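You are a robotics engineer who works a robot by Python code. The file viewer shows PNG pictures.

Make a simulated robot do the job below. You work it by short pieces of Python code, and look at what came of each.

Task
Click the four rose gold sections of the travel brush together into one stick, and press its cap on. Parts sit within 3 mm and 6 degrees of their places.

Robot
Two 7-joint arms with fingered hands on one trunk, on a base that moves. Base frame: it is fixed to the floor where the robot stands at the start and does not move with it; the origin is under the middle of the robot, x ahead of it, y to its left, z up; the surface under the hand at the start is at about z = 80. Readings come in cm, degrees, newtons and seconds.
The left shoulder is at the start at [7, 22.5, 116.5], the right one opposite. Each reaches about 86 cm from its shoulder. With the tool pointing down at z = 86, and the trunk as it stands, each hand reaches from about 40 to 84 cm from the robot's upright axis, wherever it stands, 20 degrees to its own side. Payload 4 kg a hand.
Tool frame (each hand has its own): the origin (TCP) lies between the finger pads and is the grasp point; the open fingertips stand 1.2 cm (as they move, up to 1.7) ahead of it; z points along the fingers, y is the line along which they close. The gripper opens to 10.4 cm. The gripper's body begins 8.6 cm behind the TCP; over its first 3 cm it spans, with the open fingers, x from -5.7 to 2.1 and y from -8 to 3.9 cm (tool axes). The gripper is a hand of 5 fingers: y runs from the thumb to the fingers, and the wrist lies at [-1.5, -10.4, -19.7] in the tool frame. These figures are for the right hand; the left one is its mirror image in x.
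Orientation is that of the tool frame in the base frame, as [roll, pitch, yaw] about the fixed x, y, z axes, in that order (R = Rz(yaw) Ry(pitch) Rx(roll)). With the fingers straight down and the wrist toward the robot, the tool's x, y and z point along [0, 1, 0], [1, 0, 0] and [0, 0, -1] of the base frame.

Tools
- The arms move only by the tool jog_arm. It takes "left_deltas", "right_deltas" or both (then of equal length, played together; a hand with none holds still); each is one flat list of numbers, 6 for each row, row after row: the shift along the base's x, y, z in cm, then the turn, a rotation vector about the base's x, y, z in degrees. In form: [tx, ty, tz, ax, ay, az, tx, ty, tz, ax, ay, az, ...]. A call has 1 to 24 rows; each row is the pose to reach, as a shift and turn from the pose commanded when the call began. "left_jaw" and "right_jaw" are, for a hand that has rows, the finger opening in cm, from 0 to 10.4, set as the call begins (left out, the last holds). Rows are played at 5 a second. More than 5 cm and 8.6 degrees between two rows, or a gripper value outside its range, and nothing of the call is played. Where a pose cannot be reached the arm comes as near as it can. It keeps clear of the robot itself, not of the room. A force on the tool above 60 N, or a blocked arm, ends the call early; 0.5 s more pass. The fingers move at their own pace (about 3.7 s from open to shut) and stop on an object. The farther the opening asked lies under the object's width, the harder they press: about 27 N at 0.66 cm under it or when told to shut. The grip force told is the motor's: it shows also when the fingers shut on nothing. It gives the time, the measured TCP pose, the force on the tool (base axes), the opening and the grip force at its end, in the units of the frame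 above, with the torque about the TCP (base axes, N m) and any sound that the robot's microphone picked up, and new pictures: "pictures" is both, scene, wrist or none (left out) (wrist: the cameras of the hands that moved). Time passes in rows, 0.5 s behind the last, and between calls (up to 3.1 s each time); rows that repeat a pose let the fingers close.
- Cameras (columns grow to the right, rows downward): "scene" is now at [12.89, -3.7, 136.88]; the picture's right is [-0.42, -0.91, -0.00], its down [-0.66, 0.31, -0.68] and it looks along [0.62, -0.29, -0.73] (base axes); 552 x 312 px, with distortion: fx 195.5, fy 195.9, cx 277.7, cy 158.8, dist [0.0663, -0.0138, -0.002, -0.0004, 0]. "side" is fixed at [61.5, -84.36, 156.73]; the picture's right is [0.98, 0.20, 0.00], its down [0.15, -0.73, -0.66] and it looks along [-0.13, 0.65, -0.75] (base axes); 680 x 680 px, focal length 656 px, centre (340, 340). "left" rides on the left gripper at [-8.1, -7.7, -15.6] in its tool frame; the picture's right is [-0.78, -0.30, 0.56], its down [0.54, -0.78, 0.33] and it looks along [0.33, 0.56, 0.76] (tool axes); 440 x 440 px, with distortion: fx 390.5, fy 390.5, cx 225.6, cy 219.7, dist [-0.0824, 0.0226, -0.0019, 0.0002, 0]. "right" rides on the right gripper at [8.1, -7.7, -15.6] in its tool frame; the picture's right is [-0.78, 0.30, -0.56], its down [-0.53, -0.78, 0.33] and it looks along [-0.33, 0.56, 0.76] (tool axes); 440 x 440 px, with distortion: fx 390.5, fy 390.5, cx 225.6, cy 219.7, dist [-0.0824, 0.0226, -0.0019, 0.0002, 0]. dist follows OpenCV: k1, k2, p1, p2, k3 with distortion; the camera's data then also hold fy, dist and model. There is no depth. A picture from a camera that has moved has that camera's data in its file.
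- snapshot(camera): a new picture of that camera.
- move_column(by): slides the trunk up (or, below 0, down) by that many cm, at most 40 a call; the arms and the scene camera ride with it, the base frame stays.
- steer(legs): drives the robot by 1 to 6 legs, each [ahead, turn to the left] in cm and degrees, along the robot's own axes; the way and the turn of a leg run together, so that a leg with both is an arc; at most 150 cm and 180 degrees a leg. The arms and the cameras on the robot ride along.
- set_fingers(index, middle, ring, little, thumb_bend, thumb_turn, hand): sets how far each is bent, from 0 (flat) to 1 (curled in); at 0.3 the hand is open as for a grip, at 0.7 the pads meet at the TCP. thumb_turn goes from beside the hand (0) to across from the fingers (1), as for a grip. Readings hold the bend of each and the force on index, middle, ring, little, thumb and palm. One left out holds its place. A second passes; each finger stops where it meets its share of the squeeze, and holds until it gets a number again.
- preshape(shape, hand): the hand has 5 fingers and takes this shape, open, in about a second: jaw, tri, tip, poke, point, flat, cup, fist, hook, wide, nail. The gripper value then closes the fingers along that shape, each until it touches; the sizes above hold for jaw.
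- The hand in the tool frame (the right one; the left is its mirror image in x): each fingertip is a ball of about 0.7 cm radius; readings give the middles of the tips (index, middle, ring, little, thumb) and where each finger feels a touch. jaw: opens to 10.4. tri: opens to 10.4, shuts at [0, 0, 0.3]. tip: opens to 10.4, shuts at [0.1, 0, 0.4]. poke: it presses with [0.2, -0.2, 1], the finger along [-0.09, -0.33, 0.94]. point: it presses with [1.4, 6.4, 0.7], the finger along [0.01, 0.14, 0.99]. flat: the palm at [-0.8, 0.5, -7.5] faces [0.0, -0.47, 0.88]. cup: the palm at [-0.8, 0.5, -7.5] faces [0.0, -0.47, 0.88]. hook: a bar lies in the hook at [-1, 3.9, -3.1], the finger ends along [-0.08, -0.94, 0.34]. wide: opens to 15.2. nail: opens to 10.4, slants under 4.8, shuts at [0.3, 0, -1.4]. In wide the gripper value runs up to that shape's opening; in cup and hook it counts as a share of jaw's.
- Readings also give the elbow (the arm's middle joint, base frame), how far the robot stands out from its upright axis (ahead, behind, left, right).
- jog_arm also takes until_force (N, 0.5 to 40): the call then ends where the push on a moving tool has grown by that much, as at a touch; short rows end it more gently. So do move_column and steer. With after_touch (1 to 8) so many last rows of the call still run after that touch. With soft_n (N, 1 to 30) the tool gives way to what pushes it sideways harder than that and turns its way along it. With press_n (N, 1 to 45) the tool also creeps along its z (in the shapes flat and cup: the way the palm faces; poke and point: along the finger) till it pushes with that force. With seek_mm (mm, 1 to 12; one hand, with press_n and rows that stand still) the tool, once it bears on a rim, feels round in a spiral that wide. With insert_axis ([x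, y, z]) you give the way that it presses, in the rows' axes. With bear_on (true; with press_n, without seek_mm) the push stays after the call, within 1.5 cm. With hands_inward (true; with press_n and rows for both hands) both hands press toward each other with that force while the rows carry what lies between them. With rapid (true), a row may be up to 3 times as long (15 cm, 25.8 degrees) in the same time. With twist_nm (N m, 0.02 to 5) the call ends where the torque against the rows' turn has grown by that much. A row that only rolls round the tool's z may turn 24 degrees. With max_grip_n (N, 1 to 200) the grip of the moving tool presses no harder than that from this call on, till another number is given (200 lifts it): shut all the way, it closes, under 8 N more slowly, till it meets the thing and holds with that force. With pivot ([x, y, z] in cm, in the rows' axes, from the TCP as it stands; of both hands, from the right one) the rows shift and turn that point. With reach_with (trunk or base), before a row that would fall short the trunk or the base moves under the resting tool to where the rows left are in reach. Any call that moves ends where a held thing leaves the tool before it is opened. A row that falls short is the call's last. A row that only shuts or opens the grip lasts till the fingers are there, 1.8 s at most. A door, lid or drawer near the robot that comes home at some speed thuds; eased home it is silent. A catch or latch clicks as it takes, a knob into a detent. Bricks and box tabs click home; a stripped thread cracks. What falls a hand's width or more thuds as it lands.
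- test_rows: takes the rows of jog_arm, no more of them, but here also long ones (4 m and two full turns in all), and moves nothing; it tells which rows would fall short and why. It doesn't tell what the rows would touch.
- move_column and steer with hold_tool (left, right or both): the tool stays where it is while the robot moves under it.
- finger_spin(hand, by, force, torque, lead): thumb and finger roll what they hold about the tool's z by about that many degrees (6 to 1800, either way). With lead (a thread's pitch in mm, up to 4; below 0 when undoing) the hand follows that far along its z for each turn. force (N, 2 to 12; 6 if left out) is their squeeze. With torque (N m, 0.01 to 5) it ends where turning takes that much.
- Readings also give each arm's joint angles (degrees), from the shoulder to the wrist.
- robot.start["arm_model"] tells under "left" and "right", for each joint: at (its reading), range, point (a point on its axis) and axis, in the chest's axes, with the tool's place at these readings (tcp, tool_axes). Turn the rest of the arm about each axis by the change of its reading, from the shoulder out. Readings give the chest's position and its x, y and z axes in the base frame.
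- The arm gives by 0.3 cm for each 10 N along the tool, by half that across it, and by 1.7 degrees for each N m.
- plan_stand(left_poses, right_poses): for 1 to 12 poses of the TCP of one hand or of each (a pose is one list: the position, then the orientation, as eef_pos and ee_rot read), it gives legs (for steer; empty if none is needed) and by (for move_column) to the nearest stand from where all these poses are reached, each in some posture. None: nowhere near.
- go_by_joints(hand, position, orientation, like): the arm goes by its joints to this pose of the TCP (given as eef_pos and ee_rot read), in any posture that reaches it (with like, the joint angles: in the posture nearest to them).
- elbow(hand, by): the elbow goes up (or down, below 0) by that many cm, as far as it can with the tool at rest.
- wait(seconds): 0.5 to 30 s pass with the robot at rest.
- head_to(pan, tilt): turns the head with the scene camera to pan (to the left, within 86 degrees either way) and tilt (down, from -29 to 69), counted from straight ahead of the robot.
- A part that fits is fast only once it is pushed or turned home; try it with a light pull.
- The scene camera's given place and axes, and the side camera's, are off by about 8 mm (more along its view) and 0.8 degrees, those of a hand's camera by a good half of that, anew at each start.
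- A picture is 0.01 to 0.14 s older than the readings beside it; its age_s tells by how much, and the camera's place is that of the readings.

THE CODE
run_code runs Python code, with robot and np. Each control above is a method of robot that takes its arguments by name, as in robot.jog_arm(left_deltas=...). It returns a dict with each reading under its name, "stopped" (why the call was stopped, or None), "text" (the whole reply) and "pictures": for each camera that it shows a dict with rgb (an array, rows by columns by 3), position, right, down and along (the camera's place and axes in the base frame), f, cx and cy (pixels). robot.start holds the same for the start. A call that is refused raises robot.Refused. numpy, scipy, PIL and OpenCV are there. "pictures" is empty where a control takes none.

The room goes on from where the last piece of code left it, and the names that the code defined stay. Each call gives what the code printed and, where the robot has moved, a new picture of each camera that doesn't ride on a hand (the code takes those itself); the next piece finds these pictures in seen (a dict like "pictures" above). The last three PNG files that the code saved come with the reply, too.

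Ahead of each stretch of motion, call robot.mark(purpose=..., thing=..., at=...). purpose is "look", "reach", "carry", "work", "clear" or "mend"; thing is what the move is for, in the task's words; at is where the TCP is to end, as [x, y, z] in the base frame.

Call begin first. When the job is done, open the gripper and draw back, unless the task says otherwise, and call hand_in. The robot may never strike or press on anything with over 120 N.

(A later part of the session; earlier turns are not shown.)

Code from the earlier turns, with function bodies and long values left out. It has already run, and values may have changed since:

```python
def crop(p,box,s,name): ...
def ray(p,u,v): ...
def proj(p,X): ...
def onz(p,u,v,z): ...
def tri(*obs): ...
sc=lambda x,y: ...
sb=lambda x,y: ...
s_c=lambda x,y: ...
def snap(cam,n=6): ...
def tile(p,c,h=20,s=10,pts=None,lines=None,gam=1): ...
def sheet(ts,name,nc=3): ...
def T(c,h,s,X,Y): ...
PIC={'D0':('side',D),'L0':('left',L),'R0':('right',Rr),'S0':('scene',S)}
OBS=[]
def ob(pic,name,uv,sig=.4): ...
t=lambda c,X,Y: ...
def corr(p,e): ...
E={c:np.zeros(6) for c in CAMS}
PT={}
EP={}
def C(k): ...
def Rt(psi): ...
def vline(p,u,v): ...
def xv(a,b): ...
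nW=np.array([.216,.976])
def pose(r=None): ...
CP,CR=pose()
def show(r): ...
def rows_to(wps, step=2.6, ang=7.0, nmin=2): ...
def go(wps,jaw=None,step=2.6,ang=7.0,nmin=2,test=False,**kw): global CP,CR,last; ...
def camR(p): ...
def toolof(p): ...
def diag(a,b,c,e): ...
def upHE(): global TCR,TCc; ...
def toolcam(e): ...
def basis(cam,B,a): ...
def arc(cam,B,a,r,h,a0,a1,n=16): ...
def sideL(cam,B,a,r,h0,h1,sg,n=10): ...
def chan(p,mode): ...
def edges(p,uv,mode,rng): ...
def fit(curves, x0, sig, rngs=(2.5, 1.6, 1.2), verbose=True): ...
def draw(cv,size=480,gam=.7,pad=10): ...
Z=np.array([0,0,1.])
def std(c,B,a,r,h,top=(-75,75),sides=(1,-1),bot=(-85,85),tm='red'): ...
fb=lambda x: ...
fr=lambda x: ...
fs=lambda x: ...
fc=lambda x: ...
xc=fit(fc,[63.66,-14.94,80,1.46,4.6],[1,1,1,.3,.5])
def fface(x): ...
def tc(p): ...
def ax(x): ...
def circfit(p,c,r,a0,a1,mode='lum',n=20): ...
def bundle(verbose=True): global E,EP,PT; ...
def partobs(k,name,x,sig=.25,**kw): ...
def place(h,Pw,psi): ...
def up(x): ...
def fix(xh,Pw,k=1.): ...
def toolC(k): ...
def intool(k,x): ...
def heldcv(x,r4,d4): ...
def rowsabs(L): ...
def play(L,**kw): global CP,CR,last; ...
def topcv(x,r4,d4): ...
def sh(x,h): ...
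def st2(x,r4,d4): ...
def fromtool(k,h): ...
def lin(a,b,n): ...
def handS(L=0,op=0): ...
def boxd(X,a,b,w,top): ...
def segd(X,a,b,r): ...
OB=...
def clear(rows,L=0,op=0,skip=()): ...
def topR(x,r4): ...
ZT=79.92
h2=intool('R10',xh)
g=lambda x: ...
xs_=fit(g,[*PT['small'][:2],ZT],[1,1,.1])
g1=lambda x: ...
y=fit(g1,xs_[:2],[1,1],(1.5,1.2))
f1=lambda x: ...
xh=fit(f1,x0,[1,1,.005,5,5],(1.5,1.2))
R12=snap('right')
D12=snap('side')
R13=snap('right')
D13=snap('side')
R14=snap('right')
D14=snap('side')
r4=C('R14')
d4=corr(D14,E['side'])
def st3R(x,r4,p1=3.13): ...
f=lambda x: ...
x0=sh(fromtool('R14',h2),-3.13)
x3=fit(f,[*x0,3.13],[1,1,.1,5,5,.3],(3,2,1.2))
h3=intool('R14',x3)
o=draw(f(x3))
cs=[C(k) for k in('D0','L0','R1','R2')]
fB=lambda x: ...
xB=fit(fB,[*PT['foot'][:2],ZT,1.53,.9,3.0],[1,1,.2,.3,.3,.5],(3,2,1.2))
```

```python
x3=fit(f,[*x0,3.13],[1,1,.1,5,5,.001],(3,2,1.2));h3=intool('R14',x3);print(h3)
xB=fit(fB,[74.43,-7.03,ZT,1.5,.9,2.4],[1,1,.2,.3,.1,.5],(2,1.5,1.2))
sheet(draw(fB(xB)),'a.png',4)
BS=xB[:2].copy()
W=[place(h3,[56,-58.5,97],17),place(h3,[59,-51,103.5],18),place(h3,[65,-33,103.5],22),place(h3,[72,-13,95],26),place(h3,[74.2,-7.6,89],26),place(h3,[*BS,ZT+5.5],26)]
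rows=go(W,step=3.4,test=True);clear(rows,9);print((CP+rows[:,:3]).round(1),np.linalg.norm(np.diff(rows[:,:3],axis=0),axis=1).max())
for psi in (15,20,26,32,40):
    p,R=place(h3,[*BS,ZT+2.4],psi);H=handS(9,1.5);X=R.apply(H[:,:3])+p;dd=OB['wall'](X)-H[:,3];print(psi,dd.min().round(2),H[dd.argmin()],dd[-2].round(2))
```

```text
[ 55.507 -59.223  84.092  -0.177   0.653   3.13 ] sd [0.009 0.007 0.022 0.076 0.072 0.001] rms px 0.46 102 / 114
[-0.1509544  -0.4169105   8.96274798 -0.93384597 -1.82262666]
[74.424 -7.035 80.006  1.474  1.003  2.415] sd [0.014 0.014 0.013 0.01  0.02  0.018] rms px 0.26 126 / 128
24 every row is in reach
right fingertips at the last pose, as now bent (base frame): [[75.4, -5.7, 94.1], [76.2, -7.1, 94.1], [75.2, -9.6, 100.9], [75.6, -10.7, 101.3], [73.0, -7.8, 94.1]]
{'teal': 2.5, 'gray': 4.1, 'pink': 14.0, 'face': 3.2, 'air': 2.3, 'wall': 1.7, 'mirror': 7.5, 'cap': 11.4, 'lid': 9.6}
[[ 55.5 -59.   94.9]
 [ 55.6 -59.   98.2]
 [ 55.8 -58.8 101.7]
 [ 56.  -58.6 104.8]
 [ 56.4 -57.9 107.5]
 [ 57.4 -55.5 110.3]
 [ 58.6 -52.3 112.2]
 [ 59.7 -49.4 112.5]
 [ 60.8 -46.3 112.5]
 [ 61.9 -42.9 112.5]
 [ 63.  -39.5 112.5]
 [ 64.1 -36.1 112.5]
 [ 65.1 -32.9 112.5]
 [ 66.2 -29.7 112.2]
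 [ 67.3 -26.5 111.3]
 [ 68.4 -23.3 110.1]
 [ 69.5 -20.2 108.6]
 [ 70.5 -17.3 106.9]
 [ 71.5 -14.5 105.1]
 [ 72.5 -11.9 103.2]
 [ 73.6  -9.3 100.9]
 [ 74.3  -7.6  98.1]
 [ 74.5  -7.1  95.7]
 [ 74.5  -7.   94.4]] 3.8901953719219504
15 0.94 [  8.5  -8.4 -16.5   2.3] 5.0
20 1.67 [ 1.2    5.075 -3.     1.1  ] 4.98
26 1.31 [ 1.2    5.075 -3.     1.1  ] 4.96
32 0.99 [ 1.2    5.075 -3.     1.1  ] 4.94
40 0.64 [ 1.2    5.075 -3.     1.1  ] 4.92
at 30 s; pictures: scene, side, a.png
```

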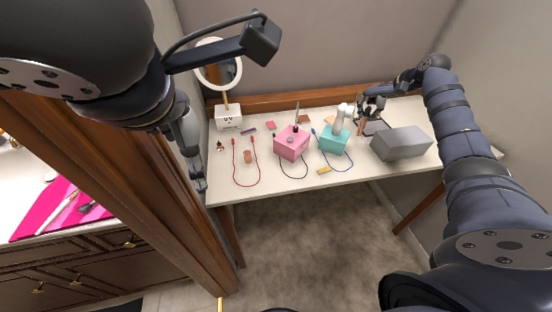

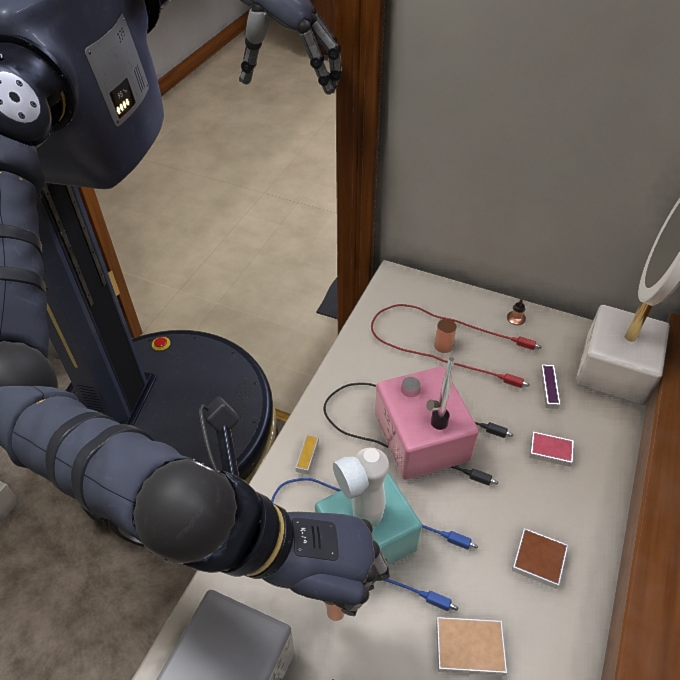

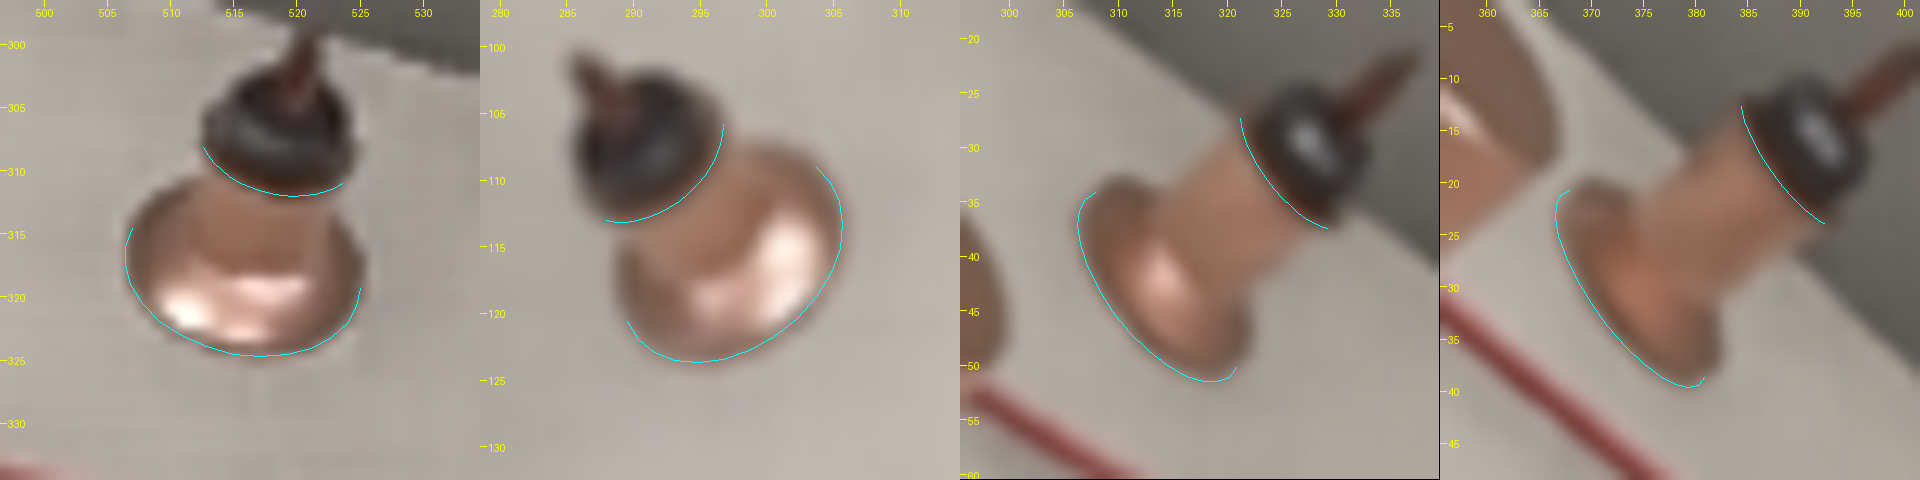

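```python
l,d,r1,r2,rr4=C('L0'),C('D0'),C('R1'),C('R2'),C('R4')
print([onz(l,*u,0)[:2]@nW for u in((380,250),(387,270))],'desk',[onz(c,*u,ZT)[:2]@nW for c,u in((l,(253,47)),(l,(305,265)),(d,(590,320)),(rr4,(78,204)),(rr4,(210,220)))])
print('casing',xv((d,380,100),(l,280,268))@nW,xv((d,380,100),(rr4,100,40))@nW)
W0=lambda n,z:np.array([[*(nW*n+np.array([.976,-.216])*s),z] for s in np.linspace(40,100,20)])
sheet([tile(c,cc,40,7,gam=.45,lines=[proj(c,W0(n,0)) for n in(14,17)]) for c,cc in((r1,(55,185)),(r2,(60,168)),(l,(390,290)))],'a.png')
```

```text
[np.float64(15.065044139084709), np.float64(14.966037421337735)] desk [np.float64(13.710217650940493), np.float64(13.959850015863399), np.float64(13.639473015264212), np.float64(13.941835929067604), np.float64(13.99782739210047)]
casing 14.507228639867368 14.966779791063672
at 30 s; pictures: a.png
```

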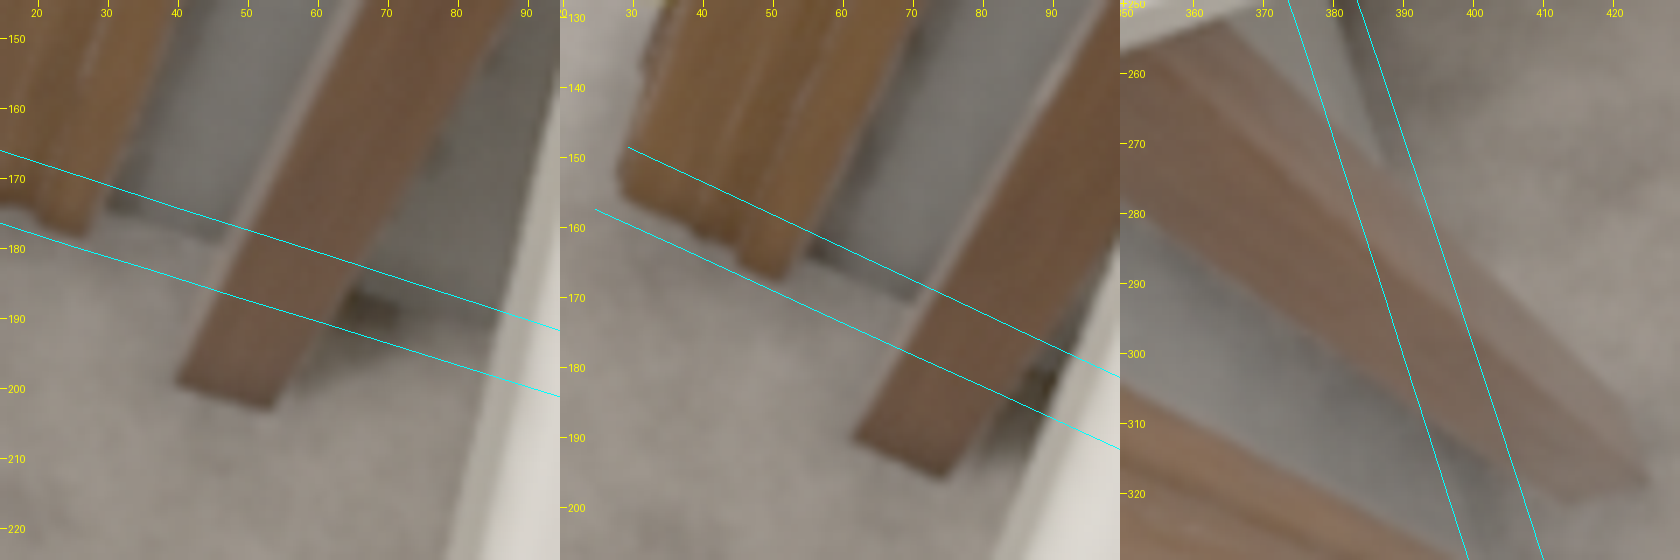

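```python
OB['wall']=lambda X:15.1-X[:,:2]@nW
W=[place(h3,[56,-58.7,97],17),place(h3,[59,-51,104],19),place(h3,[65,-33,104],23),place(h3,[72,-13.5,95],23),place(h3,[74.1,-8,89],23),place(h3,[*BS,ZT+5.5],23)]
rows=rows_to(W,3.4);clear(rows,9)
go(W,step=3.4)
R15=snap('right');D15=snap('side');L15=snap('left')
sheet([tile(R15,(220,220),220,1.6),tile(R15,(145,315),60,6,gam=.7),tile(D15,(525,285),45,8,gam=.7),tile(L15,(270,85),60,6,gam=.7)],'b.png',2)
```

```text
{'teal': 2.5, 'gray': 4.1, 'pink': 14.0, 'face': 3.5, 'air': 2.8, 'wall': 1.3, 'mirror': 7.6, 'cap': 11.4, 'lid': 9.6}
{'stopped': None, 'time': 35.8, 'eef_pos': [74.68, -7.08, 94.37], 'ee_rot': [178.3, -1.1, 112.8], 'ft_force': [0.3, -0.5, -0.2], 'wrist_torque': [0.01, 0.04, -0.04], 'gripper_width': 1.53, 'finger_force': 16.2, 'shape': 'tri', 'bend': [0.65, 0.65, 1.0, 1.0, 0.62, 1.0], 'finger forces': [10.7, 9.5, 0.0, 0.1, 16.1, 0.0], 'fingertips': [[0.73, 1.31, 0.4], [-0.92, 1.46, 0.38], [-2.5, -0.43, -6.5], [-3.69, -0.45, -7.03], [-0.13, -1.8, 0.19]], 'touch': [[0.62, 0.93, 0.46], [-0.66, 0.97, 0.35], None, None, [0.03, -1.39, 0.3]], 'joint angles': [66.3, 5.7, -35.2, 53.5, 35.8, -71.5, 2.9], 'elbow': [37.94, -24.93, 104.86], "right joints allow a turn about the tool's z of": [70.0, -40.0], 'robot x, y, heading': [0.02, 0.41, 0.1], 'chest position': [0.03, -0.11, 116.54]}
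at 36 s; pictures: scene, side, b.png
```

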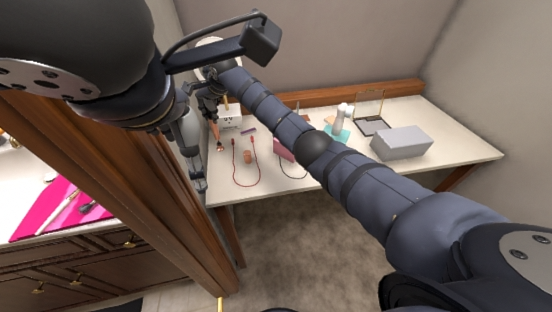

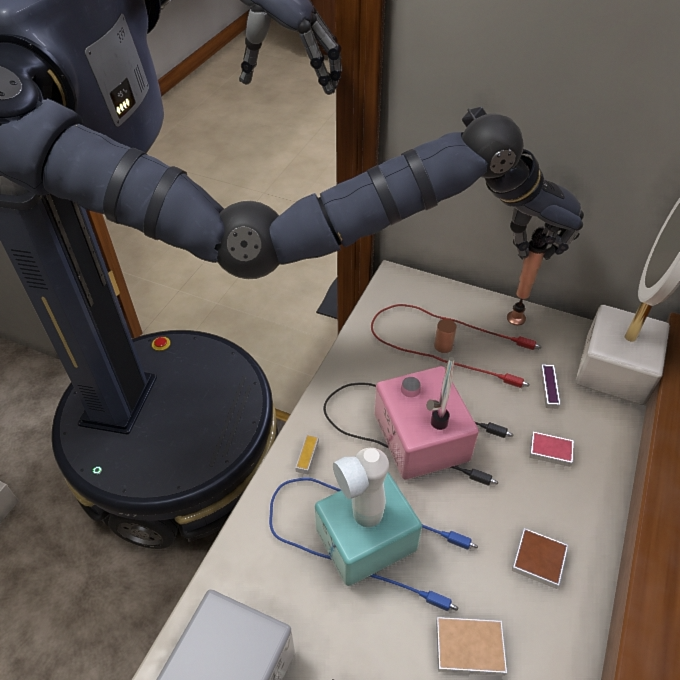

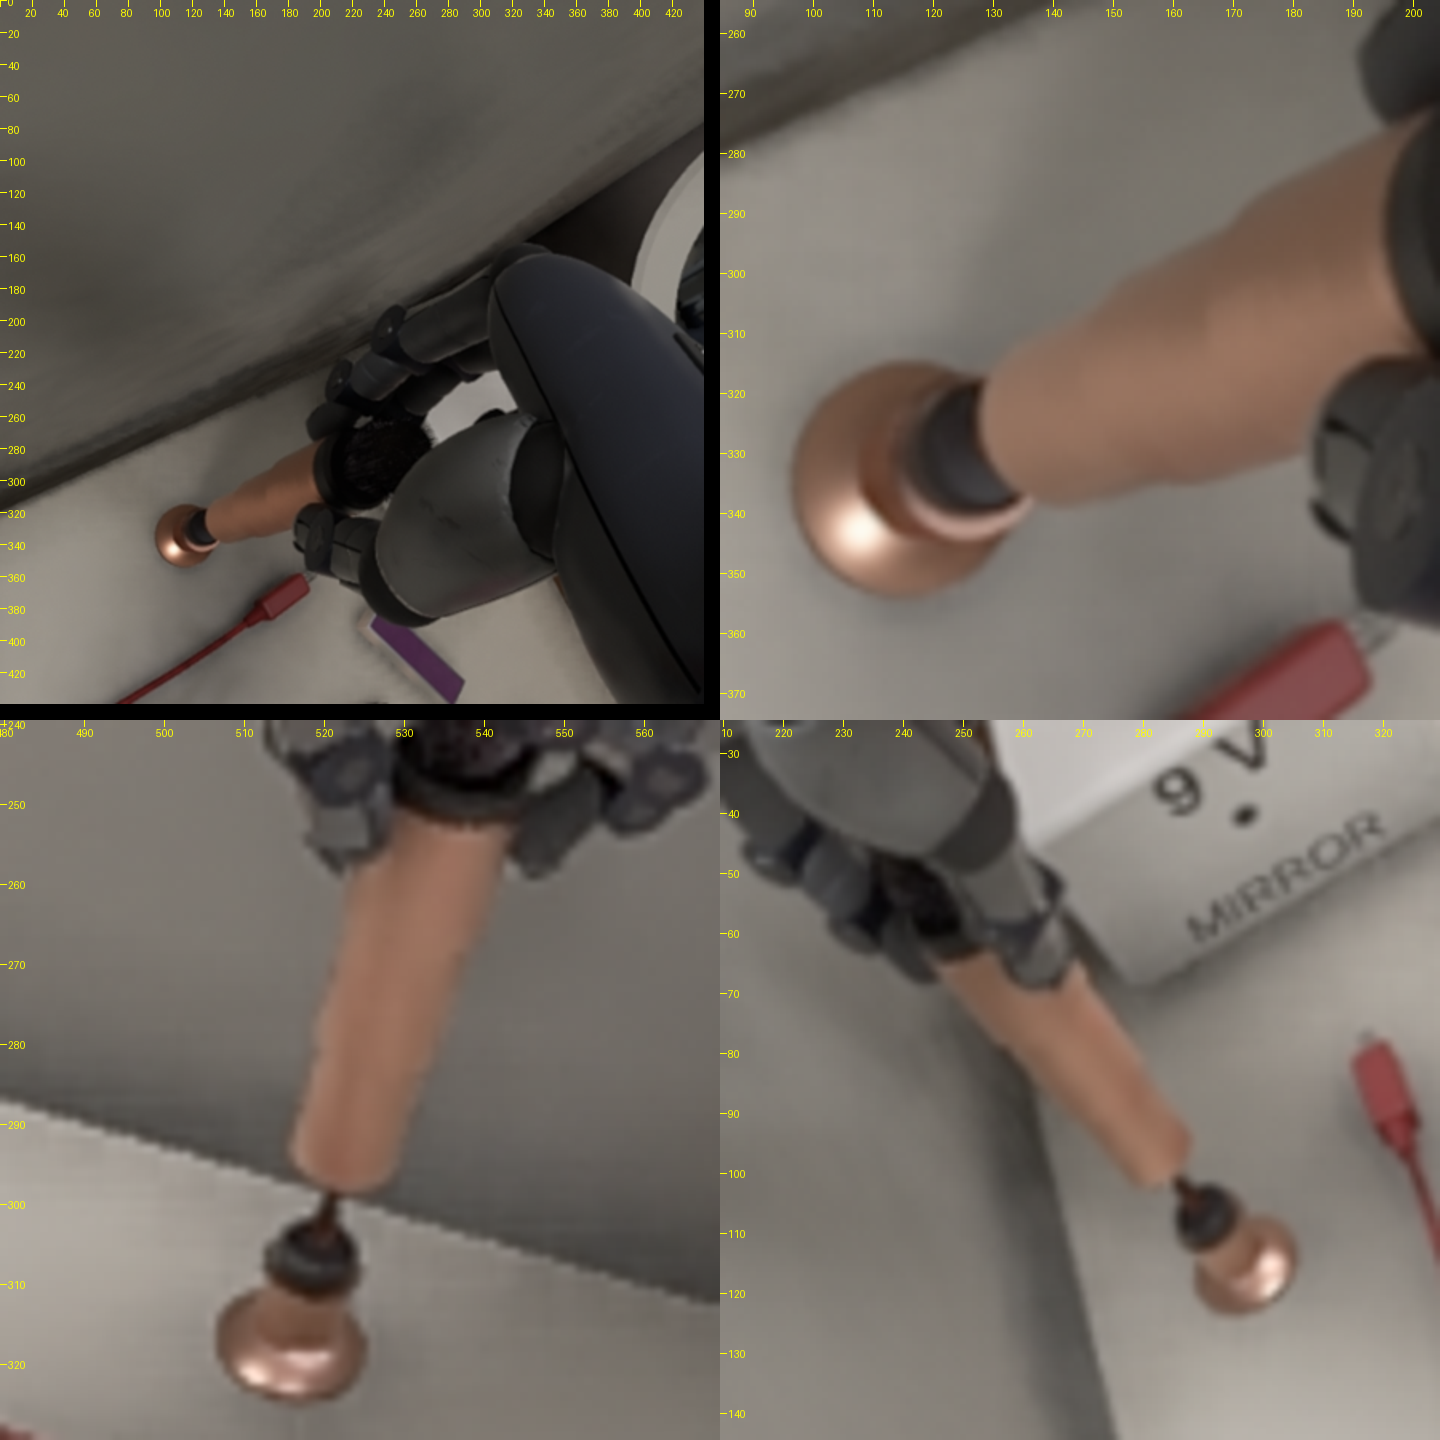

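```python
def footobs(k,name='footc',xy=None):
    c=C(k);f=lambda y:[(c,arc(c,np.r_[y,80.0],Z,1.475,0,-110,110,30),'rose')];y=fit(f,BS if xy is None else xy,[1,1],(4,2,1.2));ob(k,name,proj(c,np.r_[y,80.0])[0],.2)
for k in('R5','R6','R7','R8','R9','R11','R14'):
    PIC.pop(k,None)
OBS[:]=[o for o in OBS if o[0] in PIC]
PIC['R15']=('right',R15);PIC['L15']=('left',L15)
for k in('D0','L0','R1','R15','L15'):footobs(k)
ob('L15','dot',(296.9,40.4),.3);partobs('L15','cap',xc,top=(95,265),tm='rose')
bundle(False);print(PT['footc'],EP['R15'],EP['L15'])
def sidecv(c,x,p=3.13,sides3=(1,),bot=(-85,85),top=(-20,60)):
    o=[(c,sideL(c,x[:3],up(x),r,h+.3,h+2.7,s,8),'chr') for r,h in((.93,0),(1.09,p)) for s in(1,-1)]+[(c,sideL(c,x[:3],up(x),1.25,2*p+.2,2*p+1.6,s,5),'chr') for s in sides3]+[(c,arc(c,x[:3],up(x),1.25,2*p+3.14,*top),'red')]
    if bot:o.append((c,arc(c,x[:3],up(x),.93,0,*bot),'chr'))
    return o
def hand3(c,x,p=3.13):
    o=[(c,sideL(c,x[:3],up(x),r,h+.2,h+2.0,s,8),'chr') for r,h in((.93,0),(1.09,p)) for s in(1,-1)]+[(c,sideL(c,x[:3],up(x),1.25,2*p+.2,2*p+2.2,-1,8),'chr')]
    return o+[(c,arc(c,x[:3],up(x),1.25,2*p+3.14,-70,20),'red'),(c,arc(c,x[:3],up(x),.93,0,-20,40),'red')]
r4=C('R15');d4=corr(D15,E['side']);l4=C('L15')
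f=lambda x:hand3(r4,x,x[5])+sidecv(d4,x,x[5])+sidecv(l4,x,x[5],(-1,),top=(-70,-10))
x0=fromtool('R15',h3);print(x0)
xh=fit(f,[*x0,3.13],[1,1,.3,5,5,.3],(3,2,1.2));h3=intool('R15',xh);print(h3,'offset',xh[:3]-PT['footc'],toolC('R15')[0],CP)
sheet(draw(f(xh),600),'a.png',3)
```

```text
[74.444 -6.937] sd [0.018 0.041] rms px 0.44 30 / 30
[74.435 -7.03 ] sd [0.035 0.015] rms px 0.42 28 / 30
[74.44  -7.011] sd [0.02  0.019] rms px 0.22 30 / 30
[74.465 -7.067] sd [0.007 0.007] rms px 0.32 30 / 30
[74.469 -6.957] sd [0.035 0.016] rms px 0.37 27 / 30
[ 63.559 -15.1  ] sd [0.017 0.009] rms px 0.32 52 / 52
[74.44721547 -6.9827605  80.03165614] [-0.02060709 -0.03034103  0.00330889  0.04814666 -0.03020059  0.02280187] [ 0.00551983  0.00043686 -0.00562105  0.01745609  0.02074222  0.0258813 ]
[74.42953371 -7.00780449 85.40033015  0.15912987 -0.11708481]
[74.402 -6.994 85.411  0.195 -0.307  3.132] sd [0.008 0.006 0.018 0.091 0.058 0.012] rms px 0.28 210 / 210
[-0.12745909 -0.43704933  8.95196378 -0.74459636 -1.7820977 ] offset [-0.04556652 -0.01149944  5.37929881] [74.5739363  -6.97069036 94.37280046] [74.54334046 -6.97911451 94.39274218]
at 36 s; pictures: a.png
```

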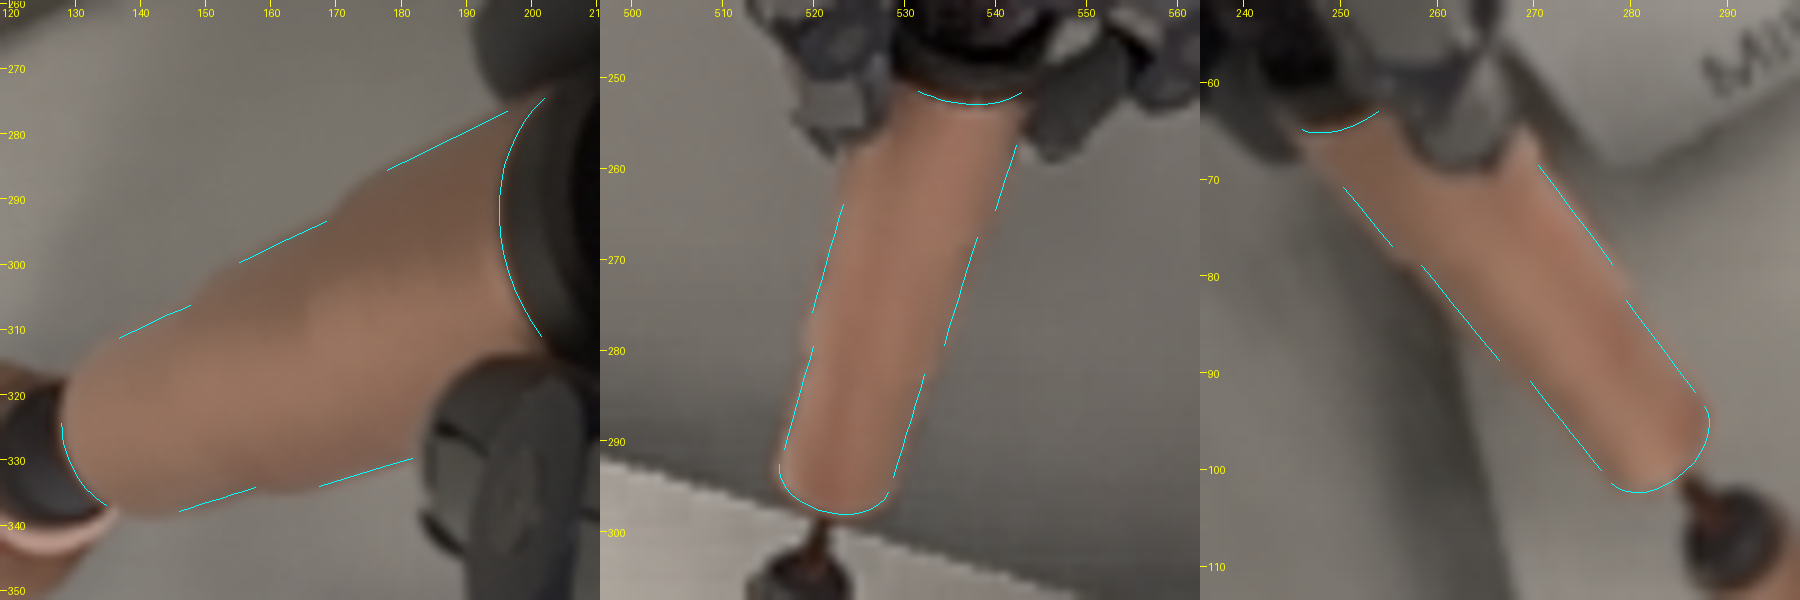

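```python
BS=PT['footc'][:2].copy()
robot.mark(purpose='work',thing='click the three sections onto the foot section',at=[74.6,-7.0,91.3])
play([fix(xh,[*BS,z],.5) for z in (85.0,84.5,84.0,83.6,83.3,83.05,82.8,82.6)],until_force=4)
R16=snap('right');D16=snap('side');L16=snap('left')
sheet([tile(R16,(145,315),50,6,gam=.7),tile(D16,(523,295),37,8,gam=.7),tile(L16,(280,95),37,8,gam=.7)],'b.png',3)
```

```text
{'stopped': None, 'time': 37.7, 'eef_pos': [74.72, -6.99, 91.74], 'ee_rot': [178.2, -0.8, 113.2], 'ft_force': [-0.1, 1.1, -0.1], 'wrist_torque': [0.02, -0.02, 0.01], 'gripper_width': 1.53, 'finger_force': 16.0, 'shape': 'tri', 'bend': [0.65, 0.65, 1.0, 1.0, 0.62, 1.0], 'finger forces': [10.7, 9.5, 0.0, 0.0, 16.0, 0.0], 'fingertips': [[0.73, 1.31, 0.4], [-0.92, 1.46, 0.38], [-2.5, -0.43, -6.5], [-3.69, -0.45, -7.03], [-0.13, -1.8, 0.19]], 'touch': [[0.64, 0.98, 0.42], [-0.71, 1.02, 0.4], None, None, [-0.02, -1.36, 0.29]], 'joint angles': [64.0, 5.5, -35.5, 52.3, 35.3, -68.2, 1.9], 'elbow': [37.37, -24.6, 103.58], "right joints allow a turn about the tool's z of": [70.0, -40.0], 'robot x, y, heading': [0.02, 0.41, 0.1], 'chest position': [0.04, -0.11, 116.54]}
at 38 s; pictures: scene, side, b.png
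```

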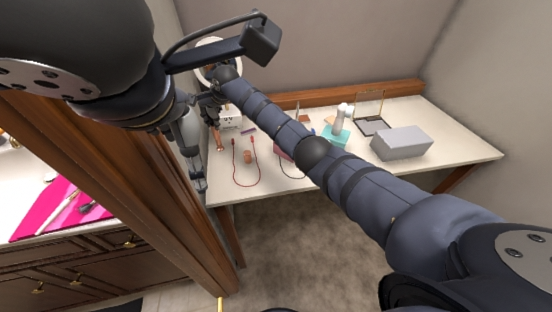

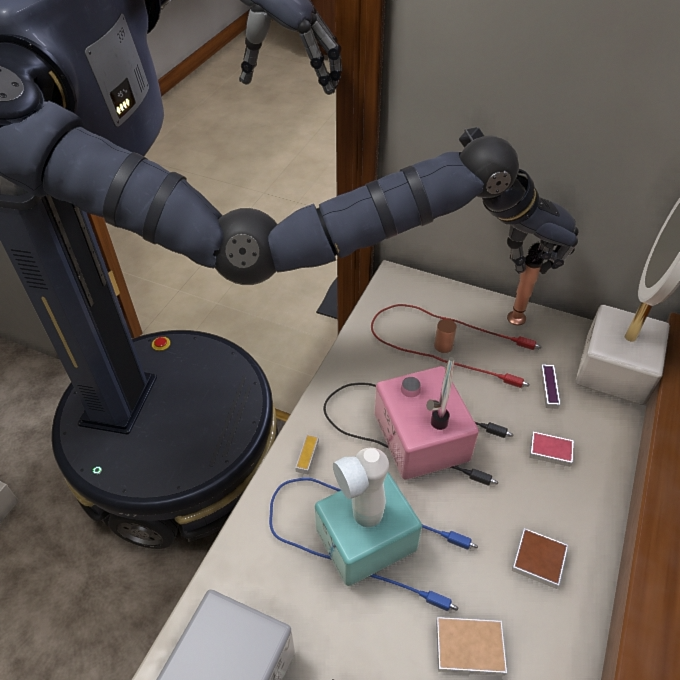

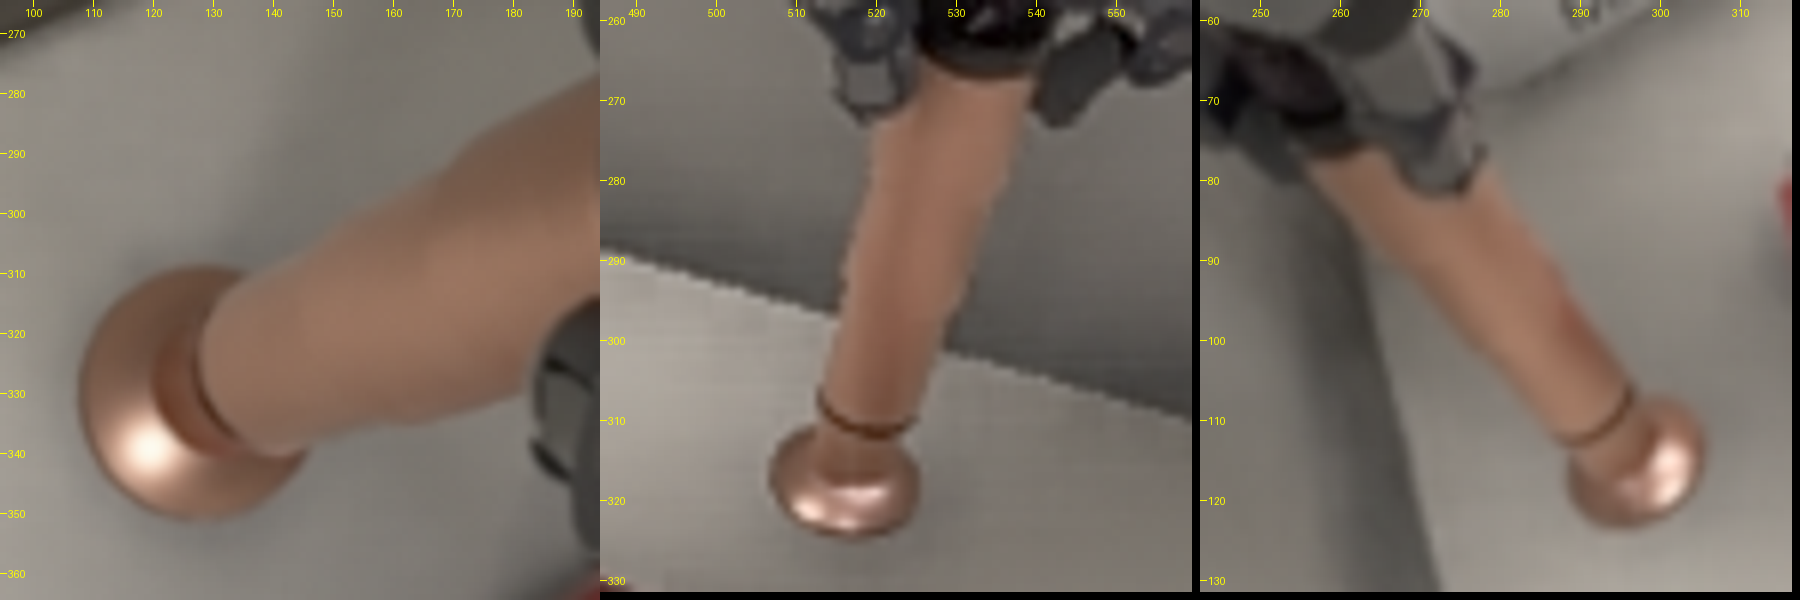

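```python
C16=CP.copy()
play([(CP+[0,0,-.16*(i+1)],CR) for i in range(8)],until_force=13)
R17=snap('right');D17=snap('side');L17=snap('left')
sheet([tile(R17,(145,315),50,6,gam=.7),tile(D17,(523,295),37,8,gam=.7),tile(L17,(280,95),37,8,gam=.7)],'b.png',3)
```

```text
{'stopped': None, 'time': 39.5, 'eef_pos': [74.67, -6.87, 91.19], 'ee_rot': [177.7, -0.8, 113.2], 'ft_force': [-0.9, -0.4, 10.5], 'wrist_torque': [0.01, 0.02, 0.01], 'gripper_width': 1.55, 'finger_force': 15.7, 'shape': 'tri', 'bend': [0.65, 0.65, 1.0, 1.0, 0.62, 1.0], 'finger forces': [10.9, 10.4, 0.0, 0.1, 17.5, 0.1], 'fingertips': [[0.73, 1.31, 0.4], [-0.93, 1.32, 0.36], [-2.5, -0.43, -6.5], [-3.69, -0.45, -7.03], [-0.13, -1.8, 0.19]], 'touch': [[0.61, 0.9, 0.38], [-0.76, 1.04, 0.27], None, None, [0.04, -1.46, 0.34]], 'joint angles': [63.5, 5.4, -35.5, 52.1, 35.0, -67.2, 1.8], 'elbow': [37.36, -24.45, 102.96], "right joints allow a turn about the tool's z of": [70.0, -30.0], 'robot x, y, heading': [0.02, 0.41, 0.1], 'chest position': [-0.1, -0.01, 116.53]}
at 40 s; pictures: scene, side, b.png
```

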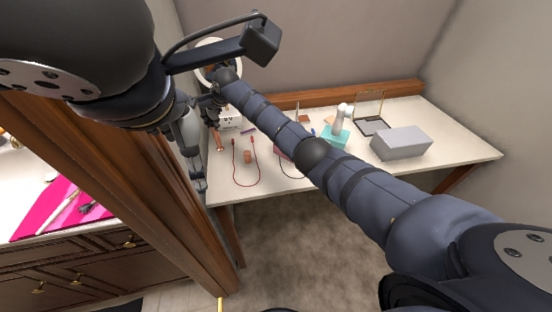

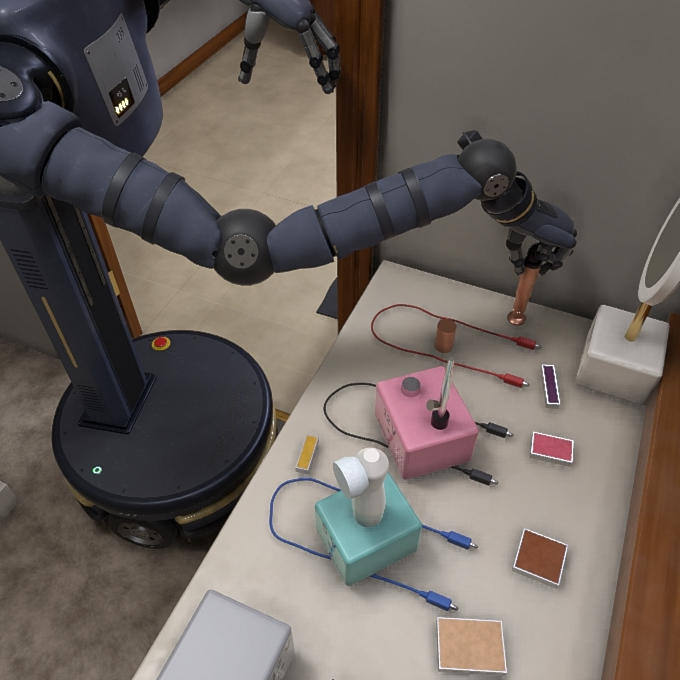

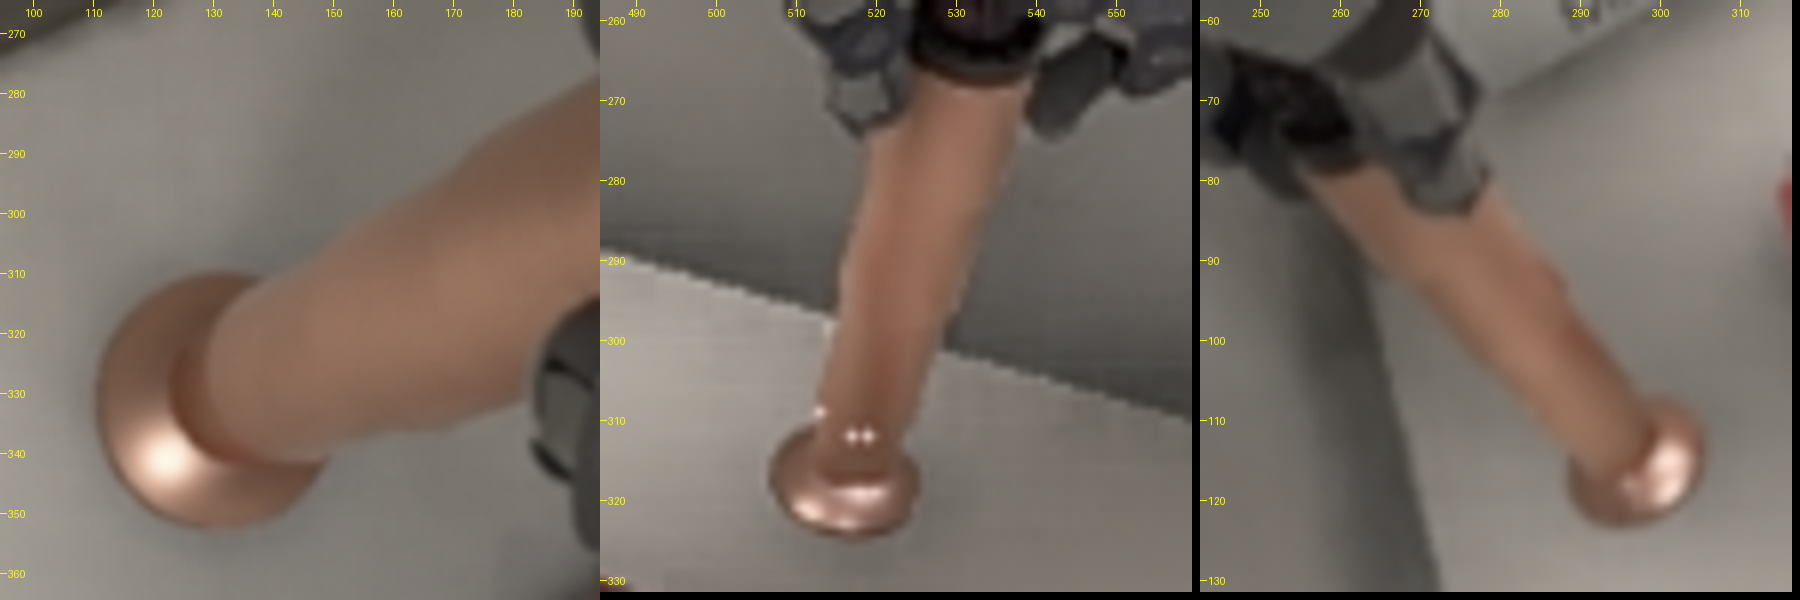

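```python
play([(CP+[0,0,-.15*(i+1)],CR) for i in range(4)],until_force=10)
R18=snap('right');D18=snap('side');L18=snap('left')
sheet([tile(R18,(145,315),50,6,gam=.7),tile(D18,(523,295),37,8,gam=.7),tile(L18,(280,95),37,8,gam=.7)],'b.png',3)
```

```text
{'stopped': None, 'time': 40.6, 'eef_pos': [74.56, -6.87, 91.07], 'ee_rot': [177.3, -0.6, 113.1], 'ft_force': [-0.8, -1.1, 16.4], 'wrist_torque': [-0.05, -0.03, 0.0], 'gripper_width': 1.57, 'finger_force': 15.9, 'shape': 'tri', 'bend': [0.65, 0.65, 1.0, 1.0, 0.62, 1.0], 'finger forces': [13.0, 13.5, 0.0, 0.0, 20.0, 0.0], 'fingertips': [[0.73, 1.31, 0.4], [-0.81, 1.38, 0.41], [-2.5, -0.43, -6.5], [-3.69, -0.45, -7.03], [-0.13, -1.8, 0.19]], 'touch': [[0.59, 0.99, 0.46], [-0.6, 1.05, 0.36], None, None, [-0.1, -1.3, 0.22]], 'joint angles': [63.1, 5.4, -35.5, 52.3, 34.8, -66.6, 1.8], 'elbow': [36.95, -24.33, 102.98], "right joints allow a turn about the tool's z of": [70.0, -30.0], 'robot x, y, heading': [0.02, 0.41, 0.1], 'chest position': [-0.25, -0.0, 116.43]}
at 41 s; pictures: scene, side, b.png
```

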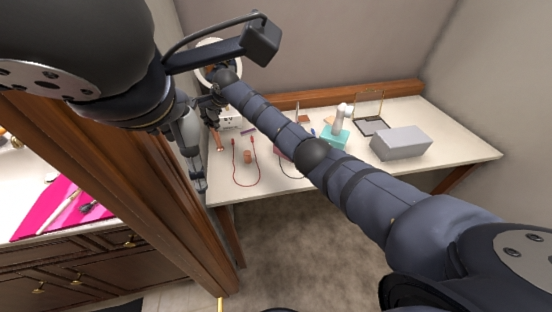

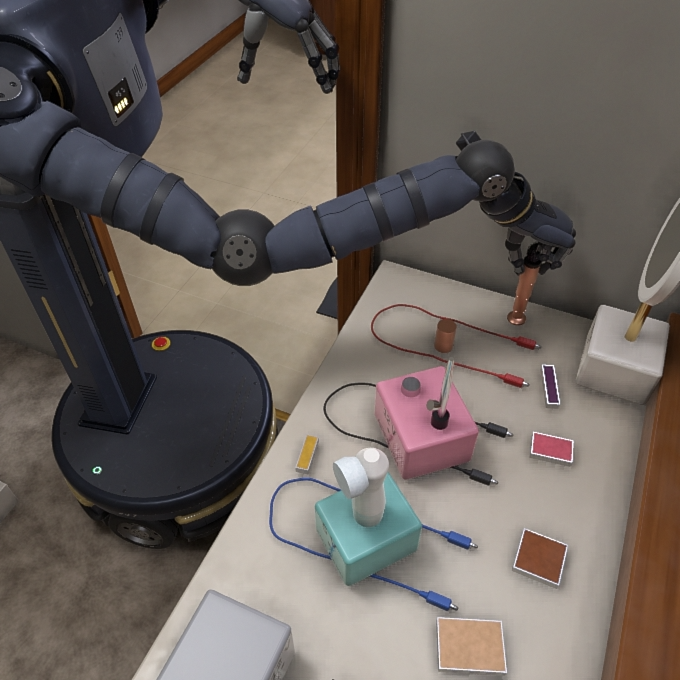

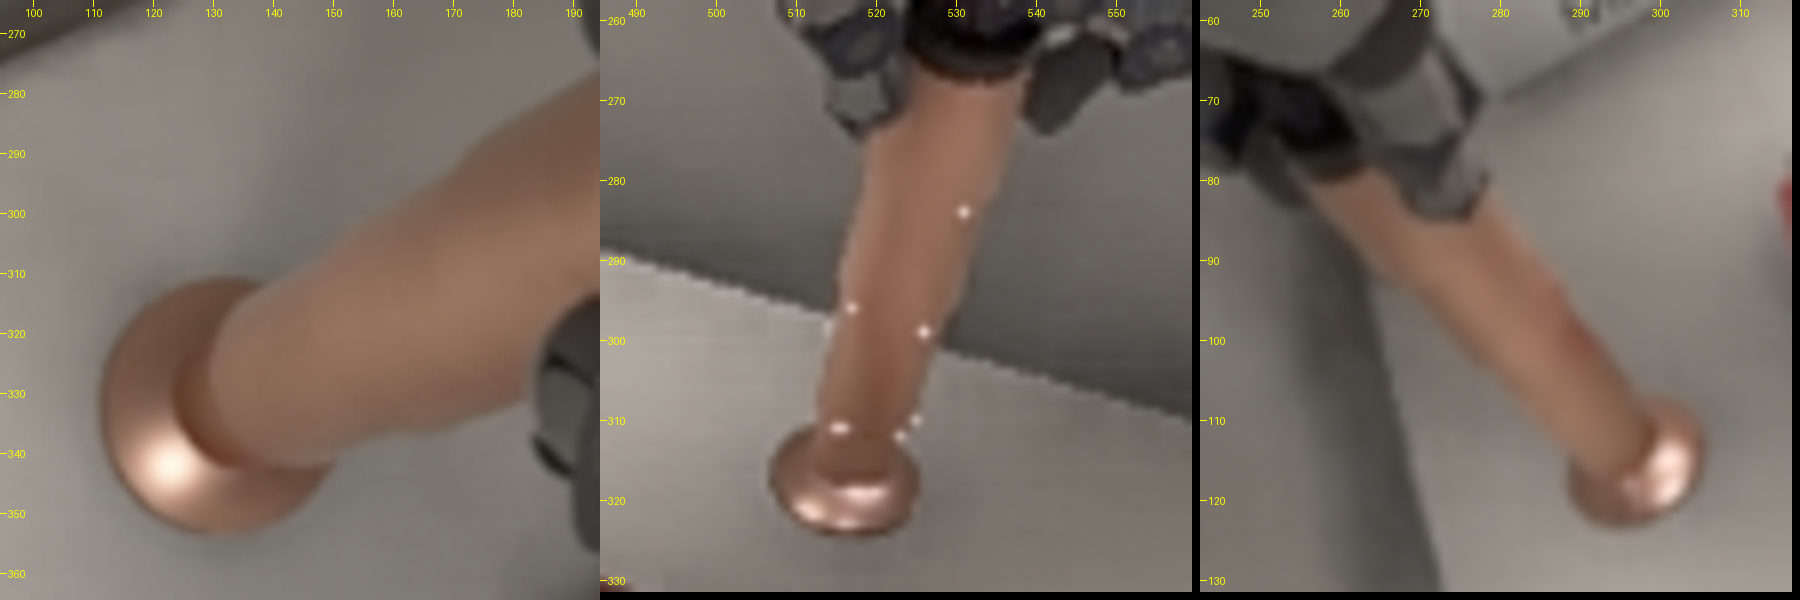

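```python
robot.mark(purpose='work',thing='light pull on the stick to check the foot section',at=[74.6,-7.0,91.8])
play([(C16+[0,0,h],CR) for h in(-1.2,-.6,-.25,0,.2,.2,.2)])
R19=snap('right');D19=snap('side');L19=snap('left')
sheet([tile(R19,(145,315),50,6,gam=.7),tile(D19,(523,295),37,8,gam=.7),tile(L19,(280,95),37,8,gam=.7)],'b.png',3)
def footcv(c,x): return [(c,arc(c,x[:3],up(x),1.475,0,-95,95,24),'rose')]
o=[]
for nm,Rp,Dp,z0 in(('R17',R17,D17,80),('R19',R19,D19,80.4)):
    r4=corr(Rp,E['right']+EP['R15']);d4=corr(Dp,E['side'])
    f=lambda x:footcv(d4,x)+sidecv(d4,sh(x,x[5]),bot=None)+footcv(r4,x)+hand3(r4,sh(x,x[5]))[:-1]
    x4=fit(f,[*BS,z0,0,0,2.4],[1,1,.3,5,5,.3],(4,2,1.2));o+=draw(f(x4))
sheet(o,'a.png',4)
```

```text
{'stopped': None, 'time': 42.1, 'eef_pos': [74.64, -6.87, 91.83], 'ee_rot': [178.2, -0.9, 113.1], 'ft_force': [-0.8, -0.8, -0.4], 'mean force': [0.09, 0.04, -0.14], 'wrist_torque': [-0.04, 0.0, -0.01], 'gripper_width': 1.48, 'finger_force': 15.9, 'shape': 'tri', 'bend': [0.65, 0.64, 1.0, 1.0, 0.62, 1.0], 'finger forces': [12.1, 10.3, 0.1, 0.0, 16.2, 0.0], 'fingertips': [[0.89, 1.28, 0.39], [-0.81, 1.38, 0.41], [-2.5, -0.43, -6.5], [-3.69, -0.45, -7.03], [-0.13, -1.8, 0.19]], 'touch': [[0.58, 1.04, 0.35], [-0.65, 0.98, 0.41], None, None, [0.02, -1.27, 0.29]], 'joint angles': [64.0, 5.3, -35.3, 52.4, 35.0, -68.5, 2.0], 'elbow': [37.56, -24.35, 103.71], "right joints allow a turn about the tool's z of": [70.0, -30.0], 'robot x, y, heading': [0.02, 0.41, 0.1], 'chest position': [-0.0, -0.04, 116.44]}
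[74.485 -6.915 80.1    0.169  0.325  2.176] sd [0.01  0.007 0.025 0.076 0.051 0.03 ] rms px 0.39 152 / 157
[74.274 -6.725 80.104  1.272 -0.336  2.608] sd [0.01  0.007 0.026 0.073 0.05  0.03 ] rms px 0.42 156 / 157
at 42 s; pictures: scene, side, b.png, a.png
```

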